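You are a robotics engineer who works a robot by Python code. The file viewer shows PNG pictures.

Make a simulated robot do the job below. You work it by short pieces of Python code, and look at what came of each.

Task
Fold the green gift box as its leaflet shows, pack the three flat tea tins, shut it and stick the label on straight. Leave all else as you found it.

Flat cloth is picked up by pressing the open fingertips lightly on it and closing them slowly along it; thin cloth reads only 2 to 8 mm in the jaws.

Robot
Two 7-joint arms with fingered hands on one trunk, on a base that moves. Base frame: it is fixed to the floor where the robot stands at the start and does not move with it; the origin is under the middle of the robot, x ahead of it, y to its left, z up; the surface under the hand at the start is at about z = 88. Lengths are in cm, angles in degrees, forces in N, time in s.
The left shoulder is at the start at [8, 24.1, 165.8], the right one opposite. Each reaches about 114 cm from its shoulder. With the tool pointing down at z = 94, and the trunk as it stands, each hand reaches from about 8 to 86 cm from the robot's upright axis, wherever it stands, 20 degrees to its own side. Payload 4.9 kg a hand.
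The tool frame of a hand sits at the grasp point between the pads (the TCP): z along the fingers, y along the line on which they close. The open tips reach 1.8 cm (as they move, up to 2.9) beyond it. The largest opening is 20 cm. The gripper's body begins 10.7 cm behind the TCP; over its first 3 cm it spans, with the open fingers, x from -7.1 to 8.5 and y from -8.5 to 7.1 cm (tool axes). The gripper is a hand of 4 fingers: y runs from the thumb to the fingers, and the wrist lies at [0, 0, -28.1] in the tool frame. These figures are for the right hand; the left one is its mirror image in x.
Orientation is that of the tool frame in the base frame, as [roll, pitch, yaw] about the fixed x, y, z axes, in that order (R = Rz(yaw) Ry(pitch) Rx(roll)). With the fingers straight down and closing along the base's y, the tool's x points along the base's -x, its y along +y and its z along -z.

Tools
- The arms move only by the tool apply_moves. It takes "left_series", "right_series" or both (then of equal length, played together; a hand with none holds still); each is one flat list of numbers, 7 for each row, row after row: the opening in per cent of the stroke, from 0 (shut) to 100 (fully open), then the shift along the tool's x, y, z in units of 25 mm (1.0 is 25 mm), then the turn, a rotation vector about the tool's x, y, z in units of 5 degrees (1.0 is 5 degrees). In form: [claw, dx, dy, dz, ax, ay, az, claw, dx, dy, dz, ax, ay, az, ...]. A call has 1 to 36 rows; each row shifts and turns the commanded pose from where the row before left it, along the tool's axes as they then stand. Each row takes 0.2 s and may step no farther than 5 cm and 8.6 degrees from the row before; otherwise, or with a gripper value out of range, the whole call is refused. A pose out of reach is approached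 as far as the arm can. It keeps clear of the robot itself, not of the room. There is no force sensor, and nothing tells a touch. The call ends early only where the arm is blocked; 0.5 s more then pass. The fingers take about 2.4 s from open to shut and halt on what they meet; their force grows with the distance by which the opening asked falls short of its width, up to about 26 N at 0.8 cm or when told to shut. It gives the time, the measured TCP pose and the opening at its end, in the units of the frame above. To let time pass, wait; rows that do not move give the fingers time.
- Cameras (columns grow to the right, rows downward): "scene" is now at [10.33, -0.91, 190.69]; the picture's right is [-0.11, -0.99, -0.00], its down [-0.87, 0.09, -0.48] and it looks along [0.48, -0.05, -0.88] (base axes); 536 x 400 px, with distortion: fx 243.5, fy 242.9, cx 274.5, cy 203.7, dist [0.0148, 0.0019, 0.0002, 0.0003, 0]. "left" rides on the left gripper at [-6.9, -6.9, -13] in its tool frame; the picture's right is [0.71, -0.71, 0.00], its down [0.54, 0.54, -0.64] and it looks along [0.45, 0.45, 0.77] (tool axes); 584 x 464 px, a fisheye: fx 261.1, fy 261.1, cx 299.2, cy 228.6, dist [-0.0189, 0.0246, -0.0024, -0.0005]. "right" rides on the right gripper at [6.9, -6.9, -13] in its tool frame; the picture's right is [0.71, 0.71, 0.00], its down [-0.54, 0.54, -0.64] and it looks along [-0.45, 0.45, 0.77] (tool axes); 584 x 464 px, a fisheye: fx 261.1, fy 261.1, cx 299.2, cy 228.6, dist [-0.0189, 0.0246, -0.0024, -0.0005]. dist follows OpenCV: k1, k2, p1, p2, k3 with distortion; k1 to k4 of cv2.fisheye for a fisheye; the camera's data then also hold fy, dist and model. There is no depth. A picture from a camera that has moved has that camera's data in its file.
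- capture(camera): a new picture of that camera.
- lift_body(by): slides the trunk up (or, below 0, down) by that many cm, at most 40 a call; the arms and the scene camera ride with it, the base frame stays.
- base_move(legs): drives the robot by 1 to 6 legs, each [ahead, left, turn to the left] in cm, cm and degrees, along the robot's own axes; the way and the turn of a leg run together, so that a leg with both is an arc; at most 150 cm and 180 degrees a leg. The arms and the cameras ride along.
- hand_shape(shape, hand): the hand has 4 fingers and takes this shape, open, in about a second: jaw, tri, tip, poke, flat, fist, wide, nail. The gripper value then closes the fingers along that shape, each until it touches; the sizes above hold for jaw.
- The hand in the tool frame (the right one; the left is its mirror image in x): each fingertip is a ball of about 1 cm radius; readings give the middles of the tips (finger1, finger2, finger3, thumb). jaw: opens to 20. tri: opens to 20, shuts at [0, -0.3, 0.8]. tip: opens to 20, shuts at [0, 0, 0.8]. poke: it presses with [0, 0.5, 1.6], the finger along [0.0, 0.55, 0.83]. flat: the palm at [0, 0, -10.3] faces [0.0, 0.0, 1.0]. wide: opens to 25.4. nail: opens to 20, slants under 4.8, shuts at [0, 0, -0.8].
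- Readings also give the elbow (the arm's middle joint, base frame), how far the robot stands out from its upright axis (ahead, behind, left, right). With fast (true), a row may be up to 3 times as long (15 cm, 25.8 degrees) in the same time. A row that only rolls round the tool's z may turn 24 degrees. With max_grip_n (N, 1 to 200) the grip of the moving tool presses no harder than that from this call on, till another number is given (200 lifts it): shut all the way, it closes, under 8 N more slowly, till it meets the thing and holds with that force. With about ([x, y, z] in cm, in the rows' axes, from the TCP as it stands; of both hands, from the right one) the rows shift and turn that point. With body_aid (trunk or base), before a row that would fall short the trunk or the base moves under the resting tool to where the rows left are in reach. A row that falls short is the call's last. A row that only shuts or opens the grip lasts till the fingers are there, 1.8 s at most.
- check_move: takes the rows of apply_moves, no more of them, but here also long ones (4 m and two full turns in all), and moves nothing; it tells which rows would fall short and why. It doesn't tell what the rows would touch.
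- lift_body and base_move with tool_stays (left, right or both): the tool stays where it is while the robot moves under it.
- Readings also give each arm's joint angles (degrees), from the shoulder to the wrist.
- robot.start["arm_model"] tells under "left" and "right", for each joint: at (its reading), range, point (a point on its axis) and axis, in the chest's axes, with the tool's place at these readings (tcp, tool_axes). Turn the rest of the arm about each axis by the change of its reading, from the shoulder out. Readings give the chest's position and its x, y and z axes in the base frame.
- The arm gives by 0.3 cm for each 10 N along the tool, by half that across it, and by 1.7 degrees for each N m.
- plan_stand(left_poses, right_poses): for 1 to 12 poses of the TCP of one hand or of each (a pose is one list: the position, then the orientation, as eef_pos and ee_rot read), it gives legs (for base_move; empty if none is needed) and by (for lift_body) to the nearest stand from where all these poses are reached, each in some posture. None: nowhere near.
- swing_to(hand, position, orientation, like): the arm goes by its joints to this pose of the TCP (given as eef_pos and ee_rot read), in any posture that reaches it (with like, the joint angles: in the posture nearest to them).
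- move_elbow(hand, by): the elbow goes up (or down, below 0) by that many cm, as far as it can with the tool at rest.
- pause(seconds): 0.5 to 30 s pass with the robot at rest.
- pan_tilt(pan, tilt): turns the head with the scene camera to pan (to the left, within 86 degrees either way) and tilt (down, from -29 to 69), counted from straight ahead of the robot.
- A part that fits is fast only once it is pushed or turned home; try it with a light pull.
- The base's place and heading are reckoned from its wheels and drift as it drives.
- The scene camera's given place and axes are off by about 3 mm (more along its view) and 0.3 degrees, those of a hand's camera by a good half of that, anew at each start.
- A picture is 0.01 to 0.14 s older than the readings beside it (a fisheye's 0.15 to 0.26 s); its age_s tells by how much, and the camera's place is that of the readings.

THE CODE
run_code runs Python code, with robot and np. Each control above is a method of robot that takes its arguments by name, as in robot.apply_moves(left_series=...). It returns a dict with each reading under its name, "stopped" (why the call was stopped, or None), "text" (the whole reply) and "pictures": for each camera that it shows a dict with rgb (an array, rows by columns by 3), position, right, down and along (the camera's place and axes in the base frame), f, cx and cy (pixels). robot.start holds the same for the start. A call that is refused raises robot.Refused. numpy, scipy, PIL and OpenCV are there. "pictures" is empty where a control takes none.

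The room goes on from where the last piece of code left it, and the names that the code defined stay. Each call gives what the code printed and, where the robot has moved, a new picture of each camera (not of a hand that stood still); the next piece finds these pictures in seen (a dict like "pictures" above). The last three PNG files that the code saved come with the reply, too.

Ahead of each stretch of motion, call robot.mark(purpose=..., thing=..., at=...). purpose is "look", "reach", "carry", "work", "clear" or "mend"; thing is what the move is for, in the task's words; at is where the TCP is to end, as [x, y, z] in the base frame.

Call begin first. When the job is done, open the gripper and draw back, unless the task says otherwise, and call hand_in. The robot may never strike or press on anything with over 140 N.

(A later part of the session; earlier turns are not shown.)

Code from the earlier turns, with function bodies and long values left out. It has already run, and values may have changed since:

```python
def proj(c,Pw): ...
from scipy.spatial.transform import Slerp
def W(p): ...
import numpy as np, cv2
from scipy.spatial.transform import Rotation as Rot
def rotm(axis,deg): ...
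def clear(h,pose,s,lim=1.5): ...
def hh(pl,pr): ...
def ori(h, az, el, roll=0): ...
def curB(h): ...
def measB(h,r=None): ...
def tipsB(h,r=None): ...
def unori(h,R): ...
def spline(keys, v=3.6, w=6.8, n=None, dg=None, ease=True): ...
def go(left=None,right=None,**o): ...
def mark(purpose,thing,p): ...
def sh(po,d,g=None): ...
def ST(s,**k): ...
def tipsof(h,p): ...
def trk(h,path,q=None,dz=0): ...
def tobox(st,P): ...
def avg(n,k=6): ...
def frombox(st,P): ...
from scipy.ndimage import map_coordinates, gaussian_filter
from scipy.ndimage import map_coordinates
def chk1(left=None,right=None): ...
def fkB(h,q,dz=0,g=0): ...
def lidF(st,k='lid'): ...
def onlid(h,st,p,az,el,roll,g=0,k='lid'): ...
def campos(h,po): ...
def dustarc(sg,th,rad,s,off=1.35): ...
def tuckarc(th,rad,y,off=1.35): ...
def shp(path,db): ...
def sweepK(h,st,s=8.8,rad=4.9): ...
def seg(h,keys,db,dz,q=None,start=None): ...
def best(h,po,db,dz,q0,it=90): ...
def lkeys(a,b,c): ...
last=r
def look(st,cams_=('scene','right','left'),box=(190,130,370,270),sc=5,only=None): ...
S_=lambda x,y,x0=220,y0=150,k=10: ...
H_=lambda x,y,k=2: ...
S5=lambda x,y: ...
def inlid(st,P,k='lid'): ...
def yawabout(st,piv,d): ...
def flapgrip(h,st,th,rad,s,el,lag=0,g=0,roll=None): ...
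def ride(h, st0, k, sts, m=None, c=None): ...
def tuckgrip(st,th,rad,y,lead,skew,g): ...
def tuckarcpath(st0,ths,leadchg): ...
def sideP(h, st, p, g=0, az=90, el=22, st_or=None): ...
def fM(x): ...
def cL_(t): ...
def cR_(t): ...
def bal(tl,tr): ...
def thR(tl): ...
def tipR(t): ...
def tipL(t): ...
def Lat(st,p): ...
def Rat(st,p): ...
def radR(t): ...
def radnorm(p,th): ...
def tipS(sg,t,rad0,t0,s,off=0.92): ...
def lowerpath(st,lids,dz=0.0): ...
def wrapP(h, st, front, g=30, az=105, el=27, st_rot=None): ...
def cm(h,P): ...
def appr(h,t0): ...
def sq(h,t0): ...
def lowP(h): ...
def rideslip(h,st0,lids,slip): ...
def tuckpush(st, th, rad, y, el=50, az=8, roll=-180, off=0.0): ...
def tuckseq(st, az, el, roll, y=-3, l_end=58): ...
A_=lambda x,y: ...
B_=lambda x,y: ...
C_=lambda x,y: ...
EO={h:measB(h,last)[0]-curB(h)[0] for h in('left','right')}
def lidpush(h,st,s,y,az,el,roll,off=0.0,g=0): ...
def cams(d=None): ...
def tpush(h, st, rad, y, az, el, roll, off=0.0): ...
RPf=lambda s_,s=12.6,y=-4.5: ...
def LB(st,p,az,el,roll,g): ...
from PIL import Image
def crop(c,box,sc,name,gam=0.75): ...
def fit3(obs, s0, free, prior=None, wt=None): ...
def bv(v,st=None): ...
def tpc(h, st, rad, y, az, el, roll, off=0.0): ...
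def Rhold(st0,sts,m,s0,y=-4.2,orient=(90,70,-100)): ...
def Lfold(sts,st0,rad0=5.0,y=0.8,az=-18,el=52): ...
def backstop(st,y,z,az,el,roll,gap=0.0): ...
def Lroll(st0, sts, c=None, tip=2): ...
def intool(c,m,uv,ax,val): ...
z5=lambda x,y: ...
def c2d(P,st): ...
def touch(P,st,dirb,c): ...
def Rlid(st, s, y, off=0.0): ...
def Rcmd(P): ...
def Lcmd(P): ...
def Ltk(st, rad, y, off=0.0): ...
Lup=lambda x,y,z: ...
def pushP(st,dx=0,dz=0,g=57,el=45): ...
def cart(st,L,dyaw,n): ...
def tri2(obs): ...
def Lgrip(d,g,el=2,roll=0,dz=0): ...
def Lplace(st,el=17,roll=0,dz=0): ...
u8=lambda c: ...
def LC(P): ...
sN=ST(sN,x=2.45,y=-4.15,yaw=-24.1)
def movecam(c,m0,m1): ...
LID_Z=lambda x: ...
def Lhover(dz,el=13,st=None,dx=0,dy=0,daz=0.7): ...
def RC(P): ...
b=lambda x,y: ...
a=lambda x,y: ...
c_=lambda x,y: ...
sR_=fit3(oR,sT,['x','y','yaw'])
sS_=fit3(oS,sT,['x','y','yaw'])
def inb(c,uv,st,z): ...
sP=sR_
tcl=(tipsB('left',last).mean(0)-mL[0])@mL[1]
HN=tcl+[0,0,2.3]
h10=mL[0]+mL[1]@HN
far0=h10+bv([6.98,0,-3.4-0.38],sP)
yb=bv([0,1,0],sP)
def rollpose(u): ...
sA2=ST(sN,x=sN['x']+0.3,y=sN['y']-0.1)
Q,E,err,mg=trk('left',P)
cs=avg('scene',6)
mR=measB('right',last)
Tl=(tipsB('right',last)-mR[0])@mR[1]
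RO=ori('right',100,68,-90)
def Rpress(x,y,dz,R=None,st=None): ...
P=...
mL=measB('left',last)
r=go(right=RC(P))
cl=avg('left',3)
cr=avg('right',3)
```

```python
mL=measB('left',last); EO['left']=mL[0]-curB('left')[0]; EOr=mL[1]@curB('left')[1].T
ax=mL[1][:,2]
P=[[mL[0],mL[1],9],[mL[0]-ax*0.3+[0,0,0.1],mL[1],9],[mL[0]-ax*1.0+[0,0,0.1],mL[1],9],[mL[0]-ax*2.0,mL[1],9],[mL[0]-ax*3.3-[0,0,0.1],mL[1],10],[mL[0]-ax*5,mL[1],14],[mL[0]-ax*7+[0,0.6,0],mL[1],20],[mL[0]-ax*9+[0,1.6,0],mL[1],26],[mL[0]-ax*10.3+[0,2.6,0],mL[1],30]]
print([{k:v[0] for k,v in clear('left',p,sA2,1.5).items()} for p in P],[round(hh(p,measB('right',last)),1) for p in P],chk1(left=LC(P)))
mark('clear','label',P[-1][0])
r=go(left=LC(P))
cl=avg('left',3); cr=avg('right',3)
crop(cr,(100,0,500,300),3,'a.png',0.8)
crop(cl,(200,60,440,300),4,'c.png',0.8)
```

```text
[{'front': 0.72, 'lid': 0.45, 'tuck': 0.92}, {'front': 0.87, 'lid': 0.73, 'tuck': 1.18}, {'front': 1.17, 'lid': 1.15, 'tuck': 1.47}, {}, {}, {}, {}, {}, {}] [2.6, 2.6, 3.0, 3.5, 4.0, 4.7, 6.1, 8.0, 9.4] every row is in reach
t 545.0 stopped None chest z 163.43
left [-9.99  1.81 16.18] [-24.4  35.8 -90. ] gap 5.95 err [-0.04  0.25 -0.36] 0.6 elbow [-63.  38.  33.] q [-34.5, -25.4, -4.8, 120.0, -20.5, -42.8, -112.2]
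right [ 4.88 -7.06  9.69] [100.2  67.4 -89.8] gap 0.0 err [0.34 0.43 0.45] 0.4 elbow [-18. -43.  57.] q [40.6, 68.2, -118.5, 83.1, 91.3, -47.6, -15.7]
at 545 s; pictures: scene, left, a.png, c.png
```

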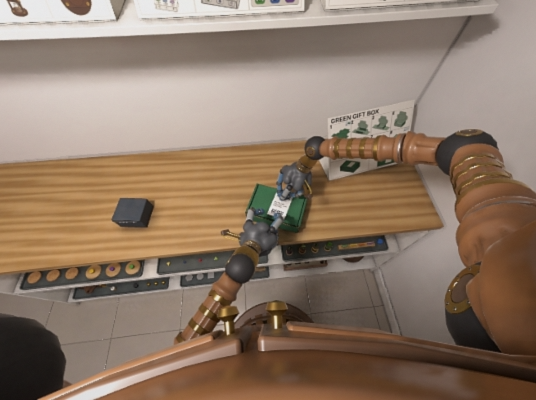

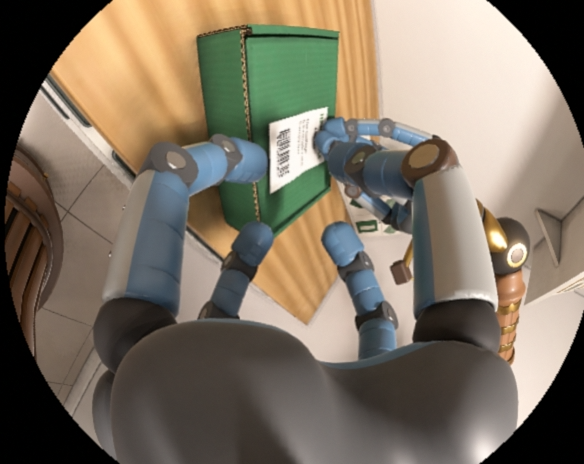

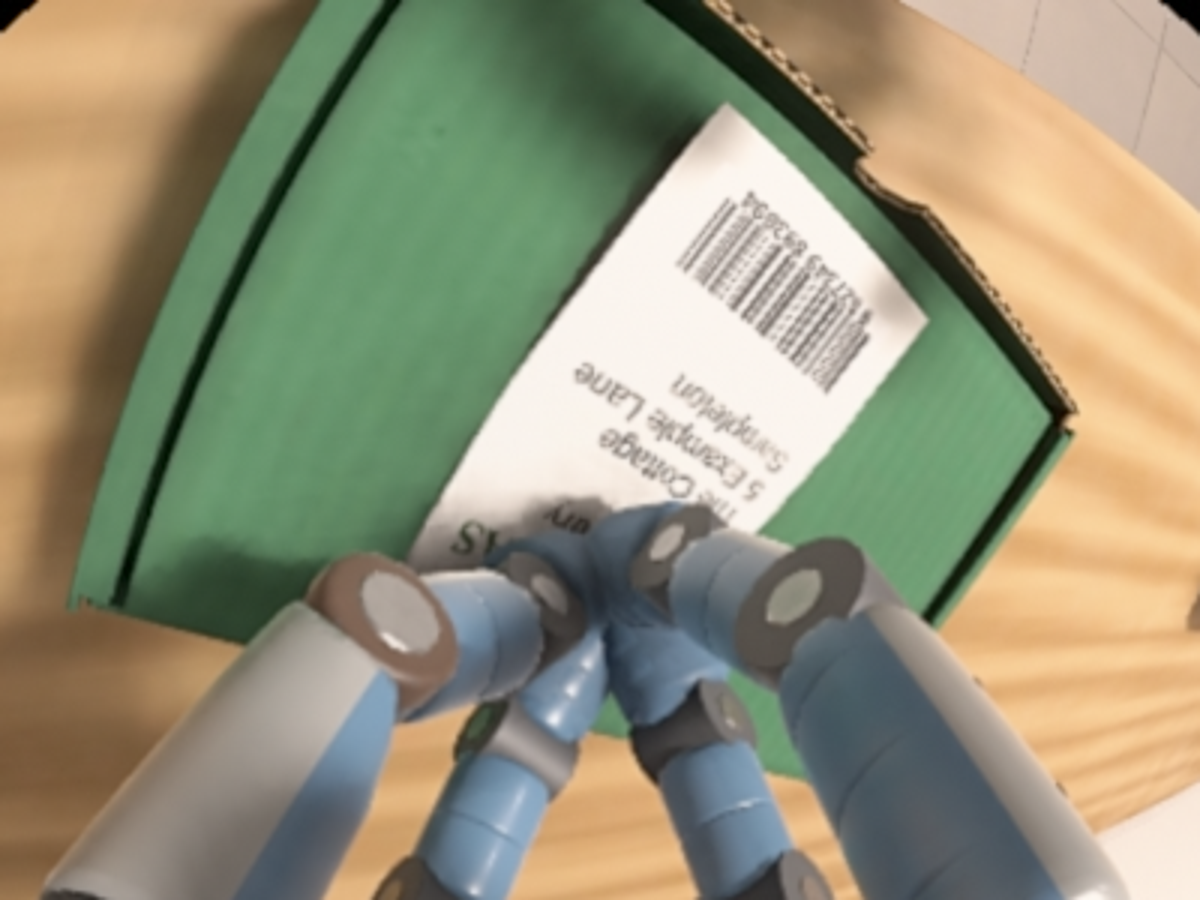

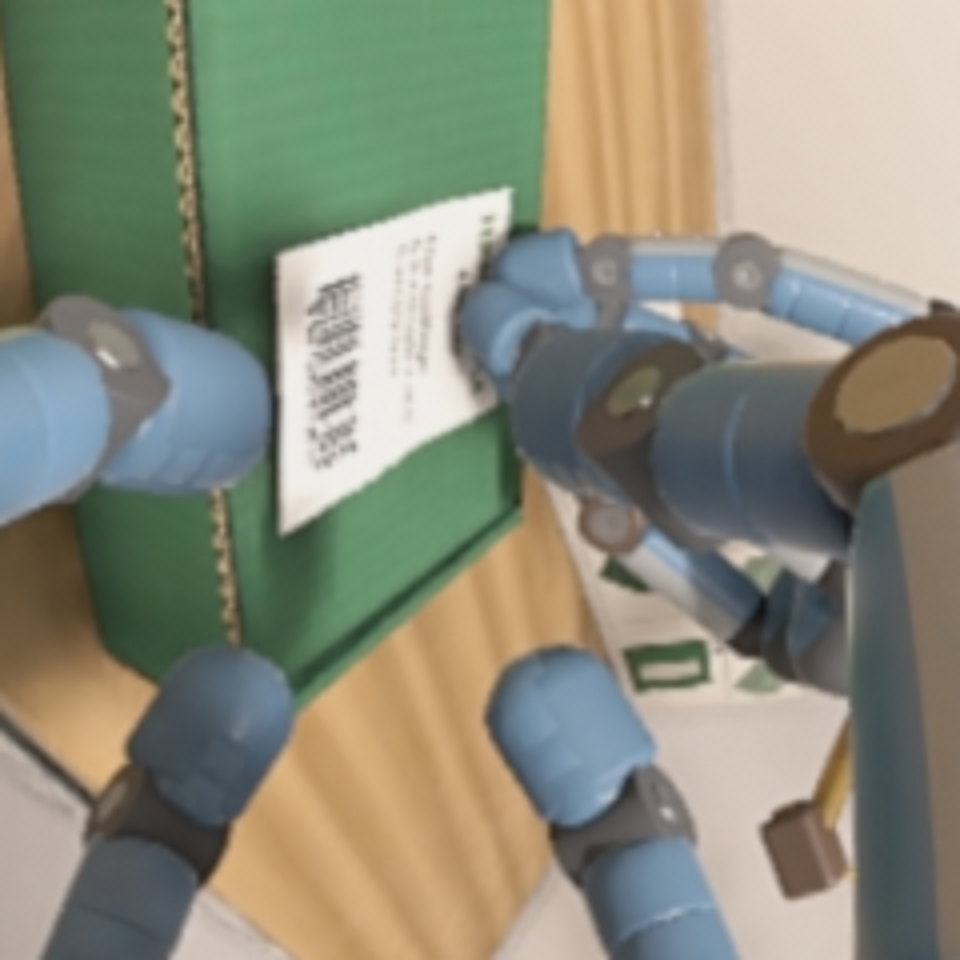

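```python
mR=measB('right',last); mL=measB('left',last)
EO['left']=mL[0]-curB('left')[0]; EOr=mL[1]@curB('left')[1].T
EO['right']=np.array([0.38,0.3,0.18])
LE=[np.array([-13.5,15,19.]),ori('left',-42,32,-90),60]
for roll in (90,180):
    RV=ori('right',sP['yaw'],88.85,roll)
    H=[frombox(sP,[[2.55,-1.95,11.2]])[0],RV,22]
    P=spline([[mR[0],mR[1],0],[mR[0]+[0,0,1.3],mR[1],4],H],v=1.5)
    P2=[H,[frombox(sP,[[-2.55,-1.95,9.2]])[0],RV,22]]
    Q,E,err,mg=trk('right',P+P2); print(roll,len(P),Q[-1].round(0),E[-1].round(0),round(err,2),round(mg),chk1(right=RC(P+P2)),hh(LE,P2[-1]))
    print(tobox(sP,tipsof('right',H)).round(2))
print(chk1(left=LC(spline([[mL[0],mL[1],30],LE]))))
```

```text
90 13 [  26.   77. -129.   94.   69.  -54.  -31.] [-11. -35.  63.] 0.0 18 every row is in reach 11.3
[[ 0.3  -4.21 10.35]
 [ 0.3   0.31 10.35]
 [ 4.83  0.31 10.45]
 [ 4.83 -4.21 10.45]]
180 9 [  29.   74. -126.   94.   66.  -58.   57.] [-13. -37.  61.] 0.0 21 every row is in reach 8.0
[[ 0.3   0.31 10.35]
 [ 4.83  0.31 10.45]
 [ 4.83 -4.21 10.45]
 [ 0.3  -4.21 10.35]]
every row is in reach
at 545 s; pictures: scene
```

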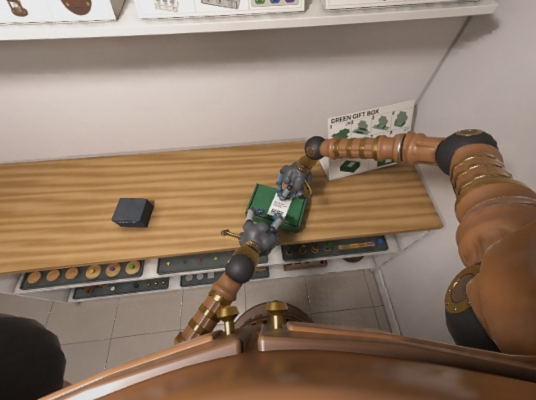

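```python
RV=ori('right',sP['yaw'],88.85,180)
H=[frombox(sP,[[2.5,-1.95,11.4]])[0],RV,18]
PR=spline([[mR[0],mR[1],0],[mR[0]+[0,0,1.3],mR[1],0],H],v=1.5)
PR=[[p[0],p[1],0 if i<2 else 18] for i,p in enumerate(PR)]
PL=spline([[mL[0],mL[1],30],LE],n=len(PR))
print([round(hh(p,q_),1) for p,q_ in zip(PL,PR)],chk1(left=LC(PL),right=RC(PR)))
mark('reach','label',H[0])
r=go(left=LC(PL),right=RC(PR))
print(tobox(sP,tipsB('right',r)).round(2))
cl=avg('left',3); cr=avg('right',3)
crop(cr,(100,0,500,360),3,'a.png',0.8)
crop(cl,(200,60,440,300),4,'c.png',0.8)
```

```text
[9.9, 10.9, 10.6, 11.7, 12.9, 14.1, 13.5, 12.8, 12.4] every row is in reach
t 548.0 stopped None chest z 163.43
left [-13.21  15.13  18.8 ] [-42.1  32.2 -90.4] gap 11.91 err [ 0.24  0.38 -0.56] 0.3 elbow [-63.  57.  42.] q [-61.6, -47.5, 26.2, 127.6, 19.2, -25.6, -134.9]
right [ 3.97 -6.93 11.21] [-24.8  88.9 180. ] gap 3.58 err [ 0.46  0.33 -0.01] 0.6 elbow [-13. -38.  61.] q [30.4, 74.8, -122.3, 91.8, 69.6, -59.5, 50.6]
[[ 5.000e-01  1.900e-01  1.036e+01]
 [ 4.490e+00 -1.000e-02  1.032e+01]
 [ 4.490e+00 -3.820e+00  1.049e+01]
 [ 5.700e-01 -3.870e+00  1.034e+01]]
at 548 s; pictures: scene, right, left, a.png, c.png
```

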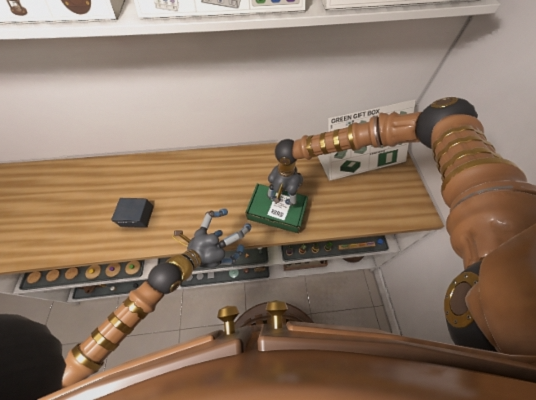

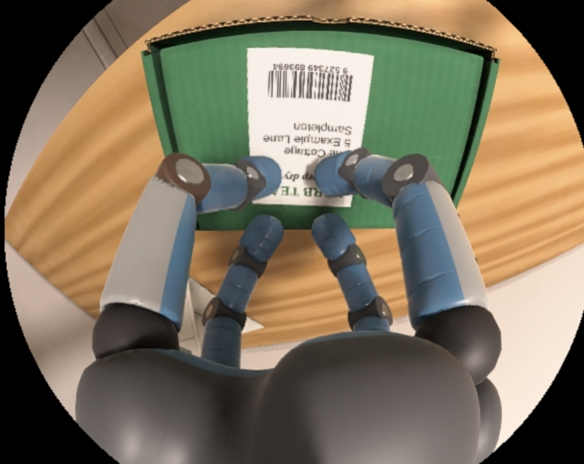

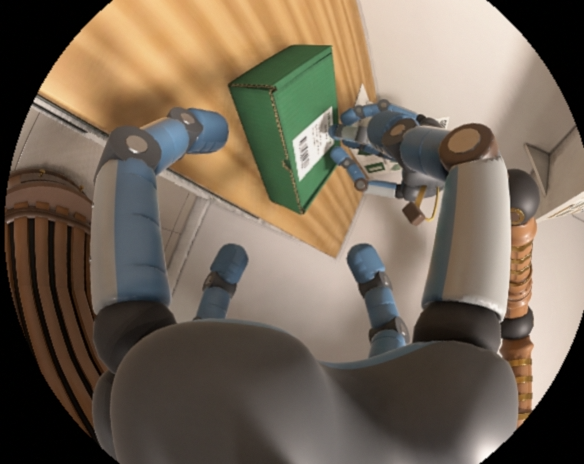

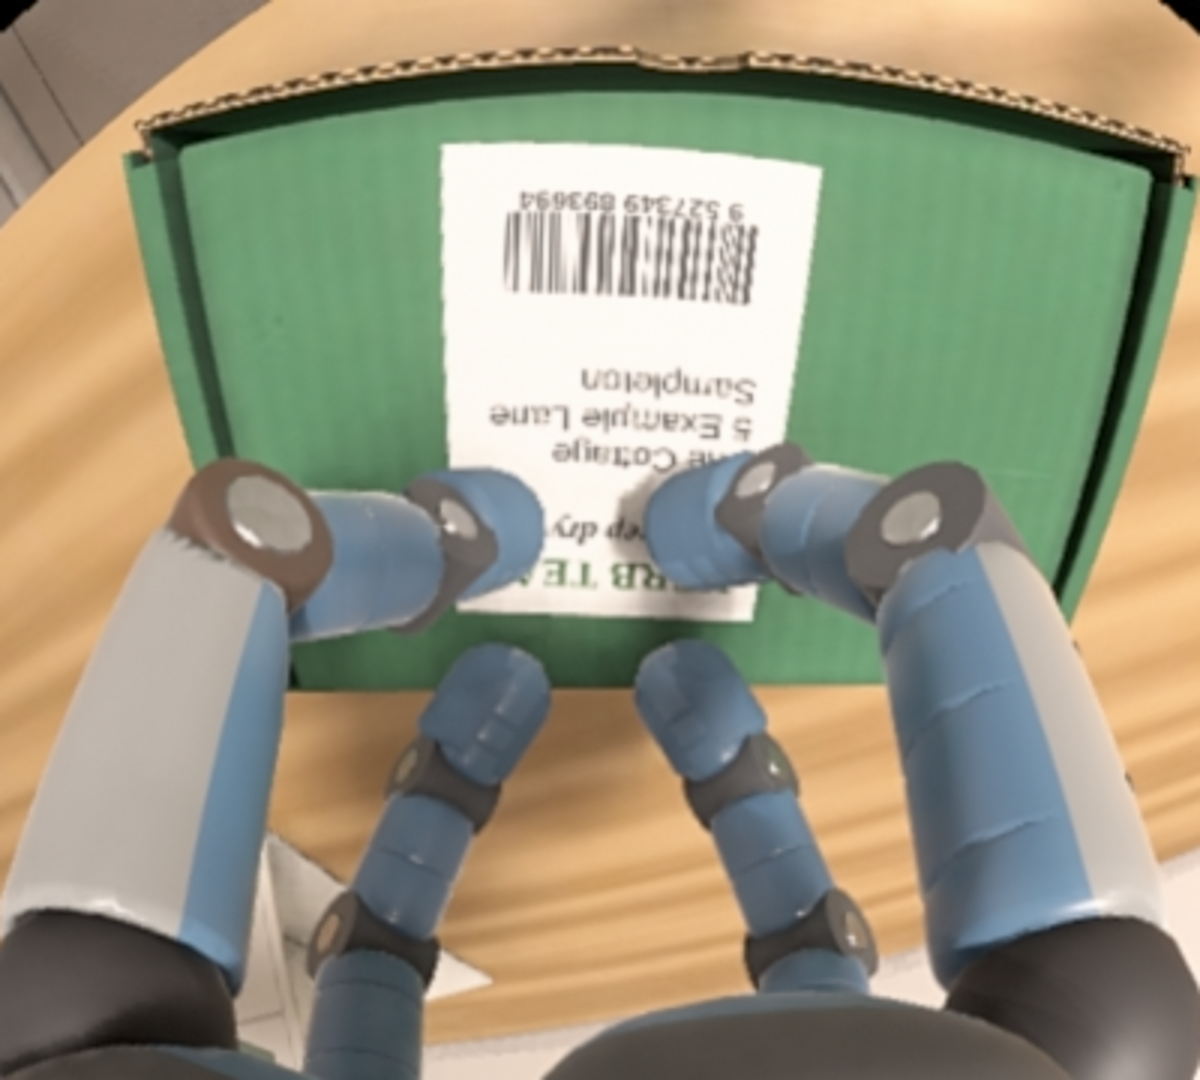

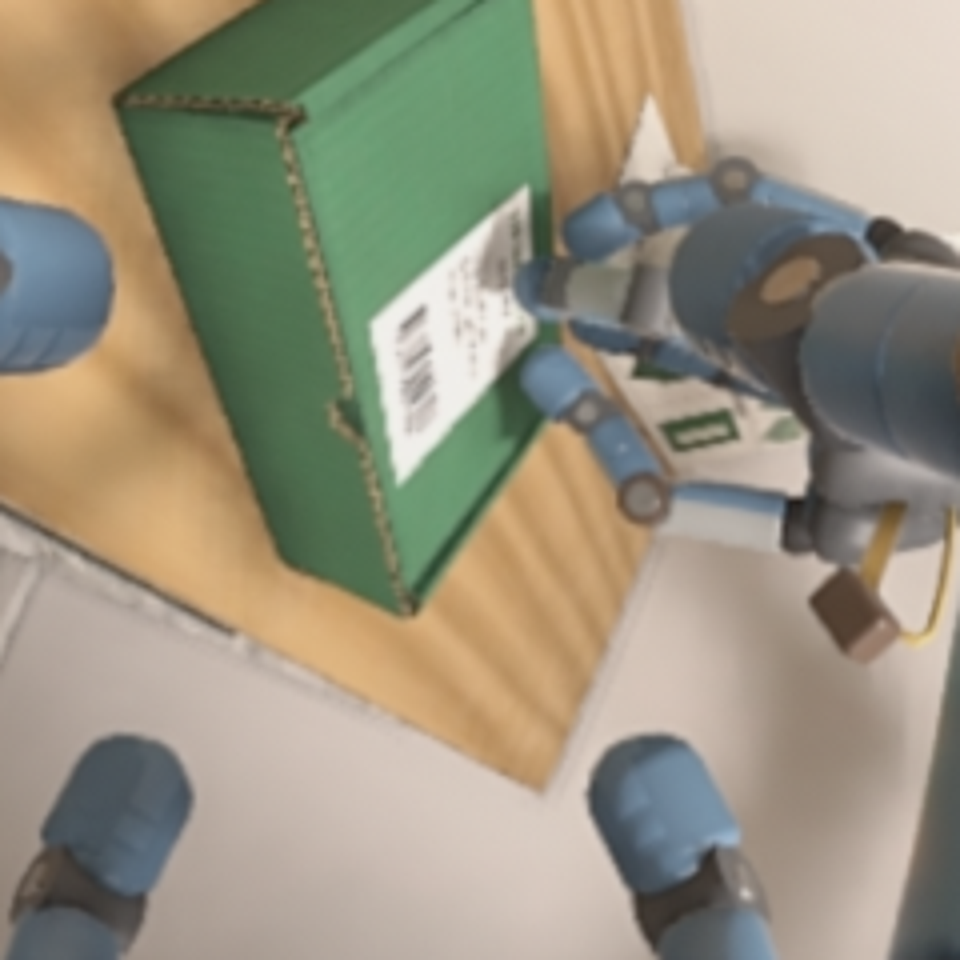

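```python
b=lambda x,y:S_(x,y,100,0,3)
oR=[(cr,b(182,152),'lid',1),(cr,b(1150,172),'lid',2),(cr,b(350,690),'lid',0,3),(cr,b(820,685),'lid',0,3),(cr,b(600,92),'lid',1,2),(cr,b(232,450),'lid',0,1),(cr,b(1058,590),'lid',2,3)]
sQ=fit3(oR,sR_,['x','y','yaw','z'],{'z':0.2})
cn=np.array([inb(cr,b(*uv),sQ,LID_Z(x)+sQ['z']-0.1) for uv,x in [((442,145),-5.7),((822,168),-5.7),((752,621),5.7),((457,612),5.7)]]); print(cn,cn.mean(0),np.degrees(np.arctan2(*(cn[2]+cn[3]-cn[0]-cn[1])[[1,0]])))
mR=measB('right',last); Tl=(tipsB('right',last)-mR[0])@mR[1]; EO['right']=mR[0]-curB('right')[0]; EOrR=mR[1]@curB('right')[1].T
RV=mR[1]; cy=cn[:,1].mean(); cx=cn[:,0].mean()
def R4(x,dz):
    T=Tl@RV.T; p=frombox(sQ,[[cx+x,cy,0]])[0]-T.mean(0); p[2]=LID_Z(x)+1.22+dz-T[:,2].mean(); return [p,RV,18]
P=[R4(2.7,1.1),R4(2.85,0.5),R4(2.85,0.1),R4(2.85,-0.2),R4(2.85,-0.42),R4(2.85,-0.42)]
mark('work','label',P[-1][0])
r=go(right=RC(P),max_grip_n=200)
print(tobox(sQ,tipsB('right',r)).round(2),EO['right'].round(2))
```

```text
{'x': 1.8, 'y': -3.7, 'yaw': -23.5, 'z': 0.2} eps -1.2
[[-1.5, 0.0], [1.7, 0.2], [-0.2], [0.6], [-0.2], [-1.1], [-1.4]]
[[-6.59 -4.96  7.29]
 [-6.09  2.61  7.29]
 [ 5.28  1.9   7.52]
 [ 4.83 -5.77  7.52]] [-0.6425 -1.555   7.405 ] -3.8157434651986124
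t 549.7 stopped None chest z 163.45
left [-13.23  15.14  18.82] [-42.   32.2 -90.3] gap 11.91 err [ 0.22  0.39 -0.54] 0.4 elbow [-62.  57.  42.] q [-61.6, -47.4, 26.3, 127.5, 19.2, -25.7, -134.8]
right [ 3.31 -6.12  9.29] [-30.4  88.6 174.3] gap 3.67 err [0.56 0.24 0.24] 0.7 elbow [-12. -37.  61.] q [29.0, 73.3, -123.2, 90.3, 68.5, -58.6, 51.5]
[[ 0.36  0.51  8.42]
 [ 4.35  0.26  8.53]
 [ 4.28 -3.57  8.58]
 [ 0.49 -3.48  8.43]] [ 0.46  0.33 -0.01]
at 550 s; pictures: scene, right
```

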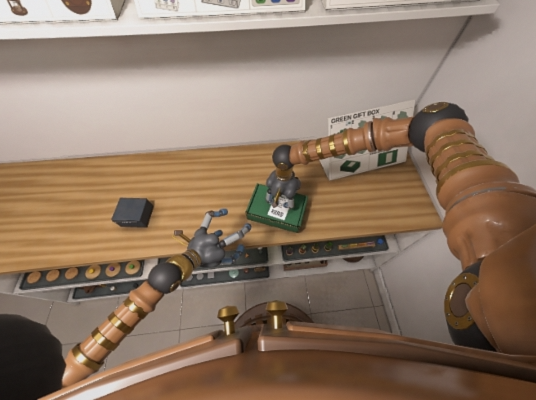

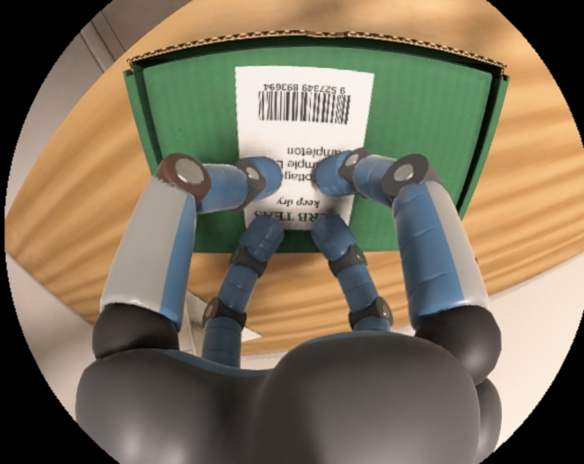

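```python
crP=avg('right',5)
def lidview(c,st,k=30,dz=0.0):
    xs=np.arange(9,-9.5,-1/k); ys=np.arange(13,-13,-1/k); X,Y=np.meshgrid(xs,ys,indexing='ij')
    Pb=frombox(st,np.stack([X.ravel(),Y.ravel(),(LID_Z(X)+dz).ravel()],1)); uv=proj(c,W(Pb))
    im=np.stack([map_coordinates(c['rgb'][...,i].astype(float),[uv[:,1],uv[:,0]],order=3,mode='nearest').reshape(X.shape) for i in range(3)],-1)
    return np.clip(im,0,255),xs,ys
def edges(im,xs,ys,spec):
    # spec: name -> (axis of the scan, centre, half width, positions along the edge, channel function, sign)
    out={}
    for nm,(ax,c0,hw,ts,fn,sg) in spec.items():
        F=gaussian_filter(fn(im),1.5); pts=[]
        for t in ts:
            if ax=='x':
                j=np.abs(ys-t).argmin(); m=np.abs(xs-c0)<hw; pr=F[m][:,j-4:j+5].mean(1); co=xs[m]
            else:
                j=np.abs(xs-t).argmin(); m=np.abs(ys-c0)<hw; pr=F[j-4:j+5][:,m].mean(0); co=ys[m]
            g=sg*np.gradient(pr,co); i=g.argmax(); w=np.clip(g[max(i-4,0):i+5]-0.4*g[i],0,None); pts.append((t,(w*co[max(i-4,0):i+5]).sum()/w.sum()))
        pts=np.array(pts); k,b0=np.polyfit(pts[:,0],pts[:,1],1); out[nm]=(k,b0)
        print(nm,'angle',round(np.degrees(np.arctan(k))*(-1 if ax=='x' else 1),2),'at',round(float(np.polyval([k,b0],np.mean(ts))),2),'rms',round(float(np.std(pts[:,1]-np.polyval([k,b0],pts[:,0]))),3))
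    return out
Rch=lambda im:im[...,0]; Gch=lambda im:im[...,1]; RG=lambda im:im[...,0]-im[...,1]
SPEC={'label near':('x',-6.2,0.9,np.linspace(-4.4,1.8,12),Rch,1),'label right':('y',-5.3,1.1,np.linspace(-5.5,-0.5,10),Rch,1),'label left':('y',2.3,1.1,np.linspace(-5.2,-0.5,10),Rch,-1),
'lid front':('x',-7.55,0.45,np.r_[np.linspace(-9.5,-2,8),np.linspace(2,9.5,8)],Gch,1),'lid right':('y',-10.8,0.45,np.linspace(-6.5,0.5,10),Gch,1),'lid left':('y',10.8,0.45,np.linspace(-6.5,1,10),Gch,-1)}
for c in (cr,crP):
    im,xs,ys=lidview(c,sQ,dz=0.05); E_=edges(im,xs,ys,SPEC); print()
Image.fromarray(im.astype(np.uint8)).save('a.png')
im2,_,_=lidview(cr,sQ,dz=0.05); Image.fromarray(im2.astype(np.uint8)).save('b.png')
```

```text
label near angle -3.69 at -6.38 rms 0.007
label right angle -3.79 at -5.23 rms 0.008
label left angle -3.74 at 2.4 rms 0.003
lid front angle -0.16 at -7.51 rms 0.009
lid right angle -1.1 at -10.77 rms 0.051
lid left angle -0.16 at 10.63 rms 0.008

label near angle -3.82 at -6.37 rms 0.009
label right angle -4.84 at -5.34 rms 0.04
label left angle -6.81 at 2.27 rms 0.074
lid front angle -0.29 at -7.52 rms 0.011
lid right angle -1.91 at -10.94 rms 0.095
lid left angle -0.25 at 10.56 rms 0.009
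at 550 s; pictures: a.png, b.png
```

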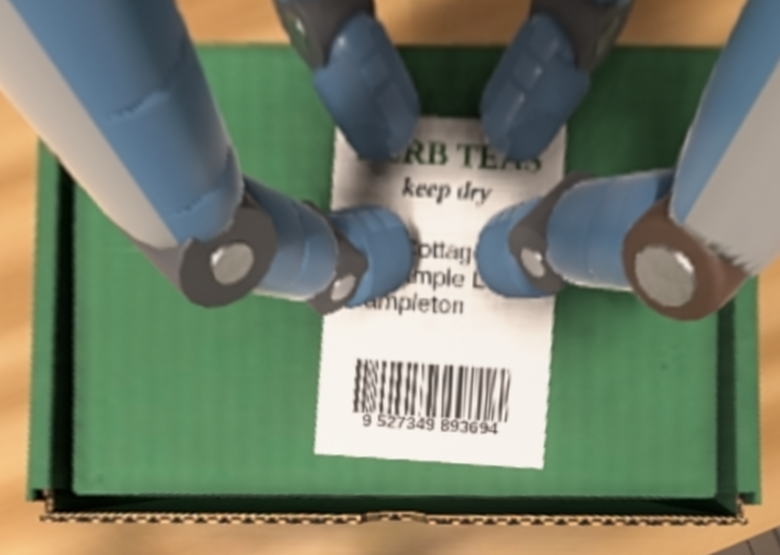

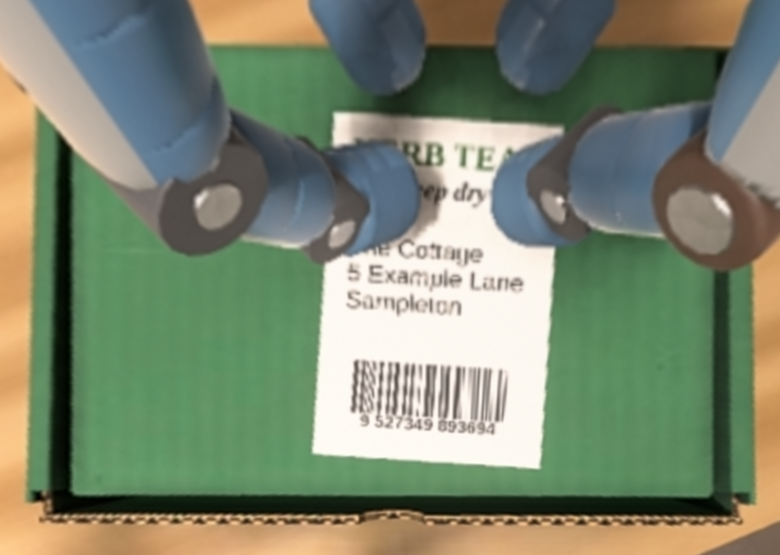

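```python
cR0=curB('right'); piv=frombox(sQ,[[-0.65,-1.5,7.5]])[0]; mR=measB('right',last)
def nudge(u,dz,ang_=3.6,d=(0.65,-0.35)):
    Rz_=rotm((0,0,1),ang_*u); return [cR0[0]+(piv+Rz_@(mR[0]-piv)-mR[0])+bv([d[0]*u,d[1]*u,dz],sQ),Rz_@cR0[1],18]
P=[nudge(0,0.08)]+[nudge(u,0.1+0.013*u) for u in (0.2,0.5,0.8,1.05,1.15)]
mark('mend','label',P[-1][0])
r=go(right=P)
print(tobox(sQ,tipsB('right',r)).round(2))
crP2=avg('right',5)
im,xs,ys=lidview(crP2,sQ,dz=0.05); Image.fromarray(im.astype(np.uint8)).save('a.png')
SP2=dict(SPEC); SP2['label right']=('y',-5.5,1.1,np.linspace(-5,-2,8),Rch,1); SP2['label left']=('y',2.2,1.1,np.linspace(-5,-2,8),Rch,-1); SP2['label near']=('x',-5.9,0.9,np.linspace(-4.4,1.4,12),Rch,1); SP2['lid front']=('x',-7.3,0.7,SPEC['lid front'][3],Gch,1)
E_=edges(im,xs,ys,SP2)
```

```text
t 551.4 stopped None chest z 163.44
left [-13.23  15.15  18.83] [-42.   32.2 -90.3] gap 11.91 err [ 0.23  0.4  -0.53] 0.4 elbow [-62.  57.  42.] q [-61.6, -47.4, 26.3, 127.5, 19.2, -25.7, -134.8]
right [ 3.63 -6.45  9.4 ] [-20.6  89.3 180. ] gap 3.66 err [0.27 0.38 0.24] 0.7 elbow [-13. -37.  60.] q [29.1, 73.6, -123.3, 89.6, 69.8, -58.1, 45.9]
[[ 0.63  0.18  8.56]
 [ 4.63  0.22  8.62]
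 [ 4.75 -3.48  8.6 ]
 [ 0.97 -3.86  8.59]]
label near angle -3.7 at -6.22 rms 0.003
label right angle -4.27 at -5.07 rms 0.007
label left angle -3.63 at 2.55 rms 0.003
lid front angle -0.15 at -7.34 rms 0.006
lid right angle 0.72 at -10.62 rms 0.075
lid left angle 0.05 at 10.71 rms 0.005
at 551 s; pictures: scene, right, a.png
```

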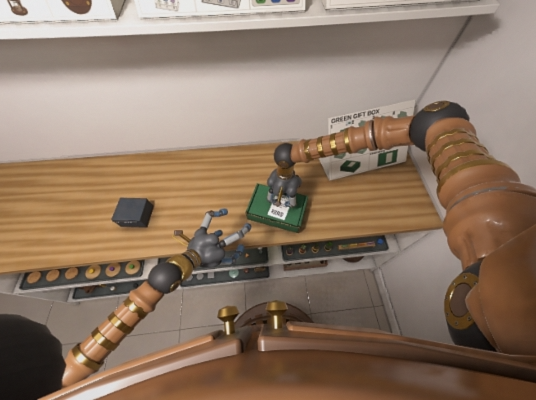

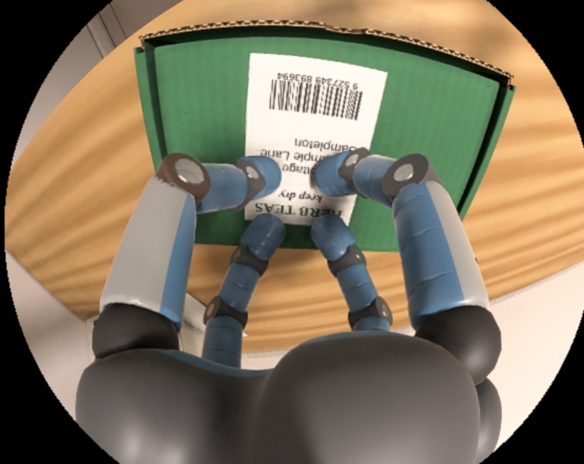

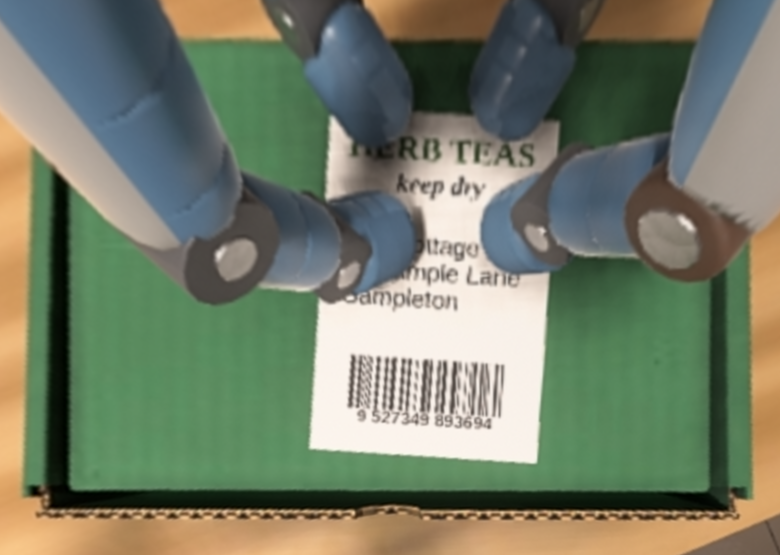

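```python
sQ=ST(sQ,x=sQ['x']+bv([0.17,0.15,0],sQ)[0],y=sQ['y']+bv([0.17,0.15,0],sQ)[1])
cR0=curB('right'); piv=frombox(sQ,[[-0.65,-1.5,7.5]])[0]; mR=measB('right',last); Tfree=Tl.copy()
P=[nudge(0,-0.2),nudge(0,-0.36)]
r=go(right=P)
m1=measB('right',r); print(tobox(sQ,tipsB('right',r)).round(2),((tipsB('right',r)-m1[0])@m1[1]-Tfree).round(2))
P=[nudge(u,-0.36+0.013*u) for u in (0.2,0.5,0.8,1.05,1.15)]
r=go(right=P)
m1=measB('right',r); print(tobox(sQ,tipsB('right',r)).round(2),((tipsB('right',r)-m1[0])@m1[1]-Tfree).round(2))
crP3=avg('right',5)
im,xs,ys=lidview(crP3,sQ,dz=0.05); Image.fromarray(im.astype(np.uint8)).save('a.png')
E_=edges(im,xs,ys,SP2)
```

```text
t 551.9 stopped None chest z 163.47
left [-13.26  15.11  18.98] [-42.1  32.2 -90.3] gap 11.91 err [ 0.2   0.36 -0.38] 0.3 elbow [-62.  57.  42.] q [-61.7, -47.4, 26.3, 127.5, 19.2, -25.7, -134.8]
right [ 3.65 -6.43  9.37] [-25.8  89.2 174.8] gap 3.75 err [0.28 0.39 0.57] 0.7 elbow [-13. -38.  61.] q [29.1, 73.5, -123.2, 89.4, 69.7, -58.1, 45.9]
[[ 0.46  0.05  8.53]
 [ 4.47  0.1   8.59]
 [ 4.69 -3.72  8.59]
 [ 0.8  -3.99  8.56]] [[ 0.    0.    0.  ]
 [ 0.01  0.02 -0.12]
 [-0.    0.02  0.05]
 [-0.02  0.04 -0.04]]
t 553.4 stopped None chest z 163.58
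left [-13.24  15.12  18.96] [-42.   32.2 -90.3] gap 11.91 err [ 0.22  0.37 -0.4 ] 0.4 elbow [-62.  57.  43.] q [-61.7, -47.3, 26.3, 127.1, 19.2, -25.5, -134.9]
right [ 4.37 -6.76  9.36] [ -10.    88.7 -173.7] gap 3.64 err [0.37 0.53 0.54] 0.4 elbow [-13. -37.  61.] q [28.9, 74.0, -123.9, 88.4, 70.2, -56.8, 41.0]
[[ 1.13 -0.13  8.51]
 [ 5.24  0.22  8.66]
 [ 5.64 -3.75  8.62]
 [ 1.76 -4.04  8.52]] [[-0.01  0.    0.  ]
 [-0.09  0.1  -0.18]
 [-0.12 -0.11  0.02]
 [ 0.04  0.11 -0.04]]
label near angle -3.66 at -5.65 rms 0.002
label right angle -3.88 at -5.26 rms 0.004
label left angle -3.73 at 2.36 rms 0.003
lid front angle -0.28 at -6.87 rms 0.105
lid right angle -0.3 at -10.89 rms 0.004
lid left angle 0.02 at 10.45 rms 0.004
at 553 s; pictures: scene, right, a.png
```

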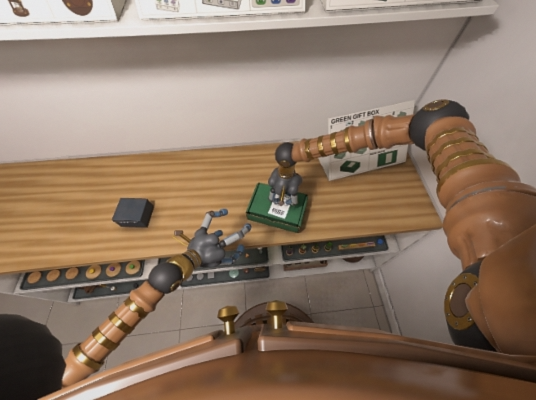

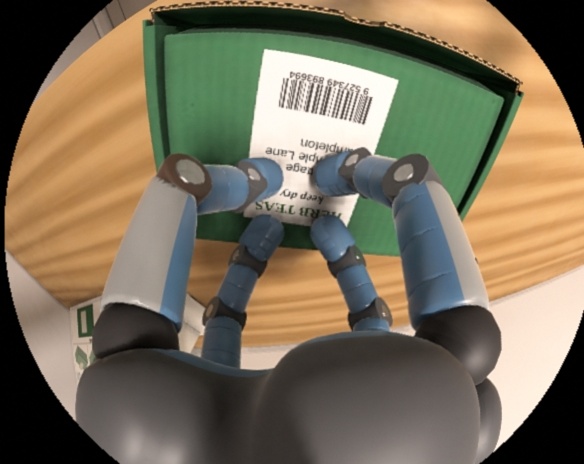

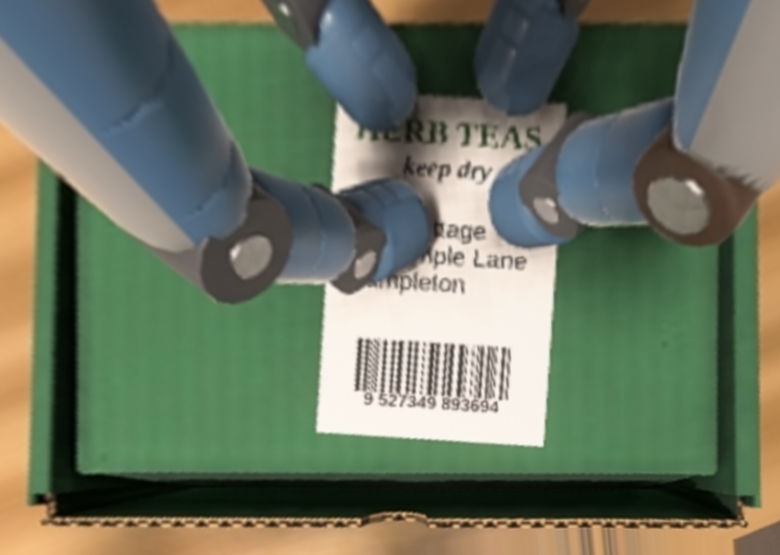

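```python
c1=curB('right')
P=[sh(c1,bv([-x,0.1*x,-0.015*x],sQ)) for x in (0.2,0.5,0.8,0.95)]
mark('mend','lid of the gift box',P[-1][0])
r=go(right=P)
print(tobox(sQ,tipsB('right',r)).round(2))
crP4=avg('right',5)
im,xs,ys=lidview(crP4,sQ,dz=0.05); Image.fromarray(im.astype(np.uint8)).save('a.png')
SP2['lid front']=('x',-7.4,0.45,SPEC['lid front'][3],Gch,1); SP2['label near']=('x',-6.2,0.7,np.linspace(-4.4,1.4,12),Rch,1)
E_=edges(im,xs,ys,SP2)
cl=avg('left',3); crop(cl,(210,30,430,230),5,'b.png',0.8)
```

```text
t 554.7 stopped None chest z 163.52
left [-13.38  15.22  18.77] [-42.   32.2 -90.3] gap 11.91 err [ 0.08  0.47 -0.59] 0.4 elbow [-62.  57.  43.] q [-61.7, -47.3, 26.3, 127.2, 19.2, -25.5, -134.9]
right [ 3.91 -6.64  9.59] [-25.1  88.1 171.2] gap 3.74 err [0.74 0.18 0.78] 1.1 elbow [-12. -37.  61.] q [28.8, 74.0, -124.0, 89.7, 68.7, -57.4, 43.0]
[[ 0.67 -0.19  8.7 ]
 [ 4.89  0.39  8.73]
 [ 5.55 -3.76  8.82]
 [ 1.1  -4.39  8.58]]
label near angle -3.82 at -5.74 rms 0.006
label right angle -4.04 at -5.19 rms 0.008
label left angle -3.97 at 2.43 rms 0.004
lid front angle -0.41 at -7.14 rms 0.029
lid right angle 1.11 at -10.77 rms 0.091
lid left angle -0.4 at 10.54 rms 0.006
at 555 s; pictures: scene, right, a.png, b.png
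```

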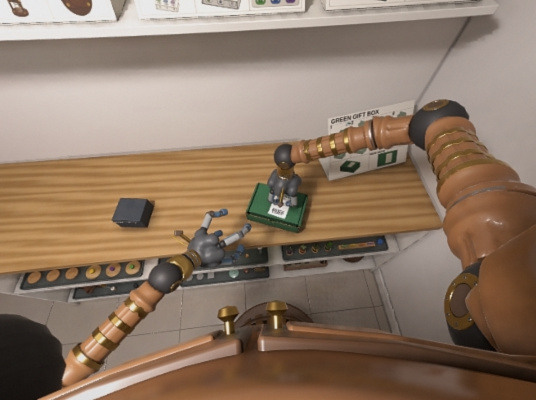

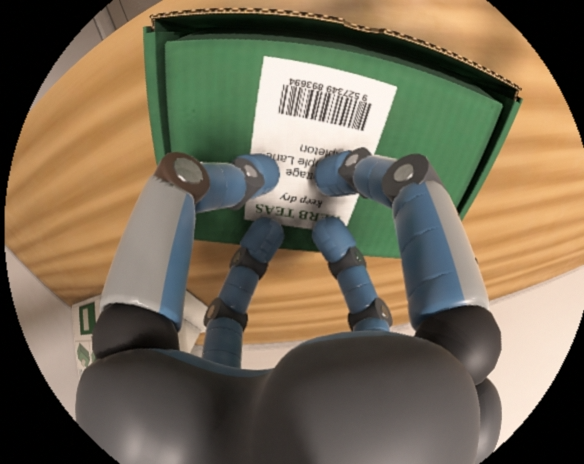

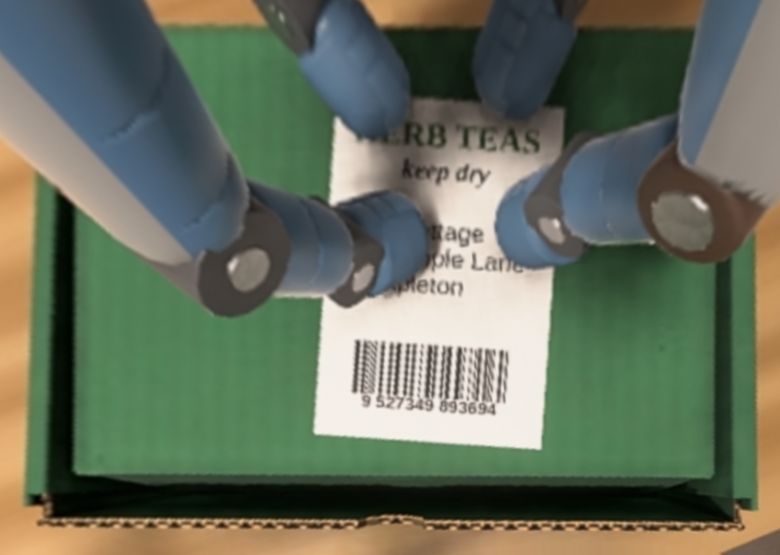

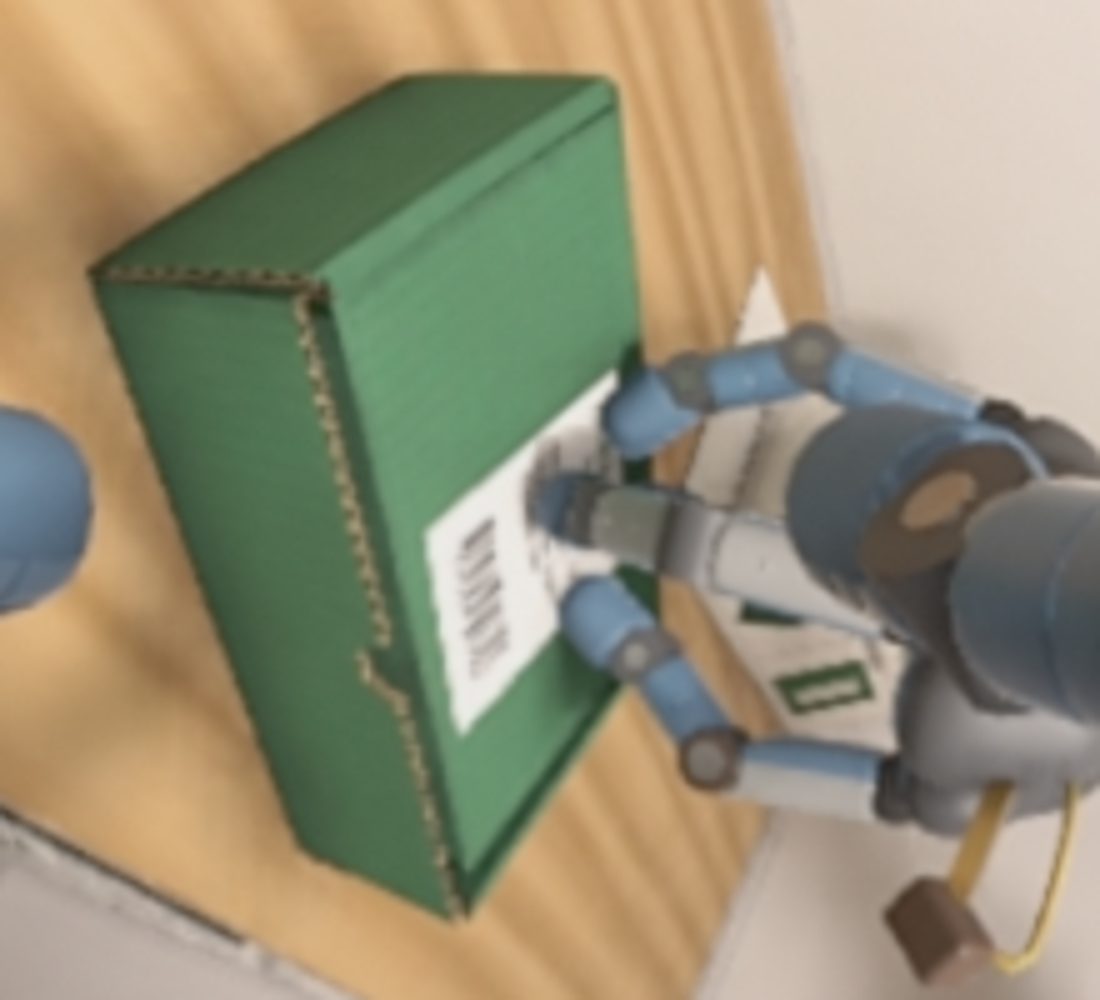

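```python
RV=ori('right',sQ['yaw']-3.7,88.85,180); EO['right']=np.array([0.45,0.33,0.24])
def R4(x,dz):
    p=frombox(sQ,[[-0.02+x,-1.6-0.063*x,0]])[0]-(Tfree@RV.T).mean(0); p[2]=9.37+0.02*(x-2.6)+dz; return [p,RV,18]
m1=measB('right',last)
up0=[m1[0]+[0,0,0.1],m1[1],18]; up1=[m1[0]+[0,0,0.9],m1[1],18]
Rm_=Slerp([0,1],Rot.from_matrix([m1[1],RV]))
P=[up0,up1,[R4(1.6,1.3)[0],Rm_(0.4).as_matrix(),18],[R4(0,1.2)[0],Rm_(0.85).as_matrix(),18],R4(-0.9,0.8),R4(-0.9,0.25),R4(-0.9,-0.1),R4(-0.9,-0.35),R4(-0.9,-0.35)]
mark('work','label',P[-1][0])
r=go(right=RC(P)); print(tobox(sQ,tipsB('right',r)).round(2))
P=[R4(-0.9,0.3),R4(-1.2,0.8),R4(-2.5,0.9),R4(-2.9,0.4),R4(-2.9,-0.05),R4(-2.9,-0.35),R4(-2.9,-0.35)]
mark('work','label',P[-1][0])
r=go(right=RC(P)); print(tobox(sQ,tipsB('right',r)).round(2))
cl=avg('left',3); crop(cl,(210,30,430,230),5,'b.png',0.8)
crP5=avg('right',3); im,xs,ys=lidview(crP5,sQ,dz=0.05); Image.fromarray(im.astype(np.uint8)).save('a.png')
```

```text
t 557.0 stopped None chest z 163.5
left [-13.37  15.22  18.75] [-42.   32.2 -90.3] gap 11.91 err [ 0.09  0.47 -0.61] 0.4 elbow [-62.  57.  43.] q [-61.7, -47.3, 26.3, 127.2, 19.2, -25.5, -134.9]
right [ 0.79 -4.8   9.12] [-29.6  88.4 177.5] gap 3.8 err [0.68 0.24 0.41] 0.8 elbow [-13. -37.  60.] q [29.0, 72.5, -124.0, 93.5, 65.3, -59.3, 58.3]
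[[-2.44  0.5   8.34]
 [ 1.37  0.3   8.47]
 [ 1.05 -3.68  8.41]
 [-2.67 -3.38  8.43]]
t 558.7 stopped None chest z 163.51
left [-13.38  15.25  18.76] [-42.1  32.2 -90.3] gap 11.91 err [ 0.08  0.5  -0.6 ] 0.3 elbow [-62.  57.  43.] q [-61.7, -47.3, 26.3, 127.2, 19.2, -25.4, -134.9]
right [-1.26 -3.91  9.22] [ -24.    88.7 -177. ] gap 3.6 err [0.42 0.21 0.55] 0.5 elbow [-13. -37.  59.] q [29.3, 71.7, -124.1, 95.9, 63.3, -60.4, 60.8]
[[-4.6   0.44  8.36]
 [-0.74  0.31  8.47]
 [-0.89 -3.75  8.48]
 [-4.92 -3.37  8.42]]
at 559 s; pictures: scene, right, b.png, a.png
```

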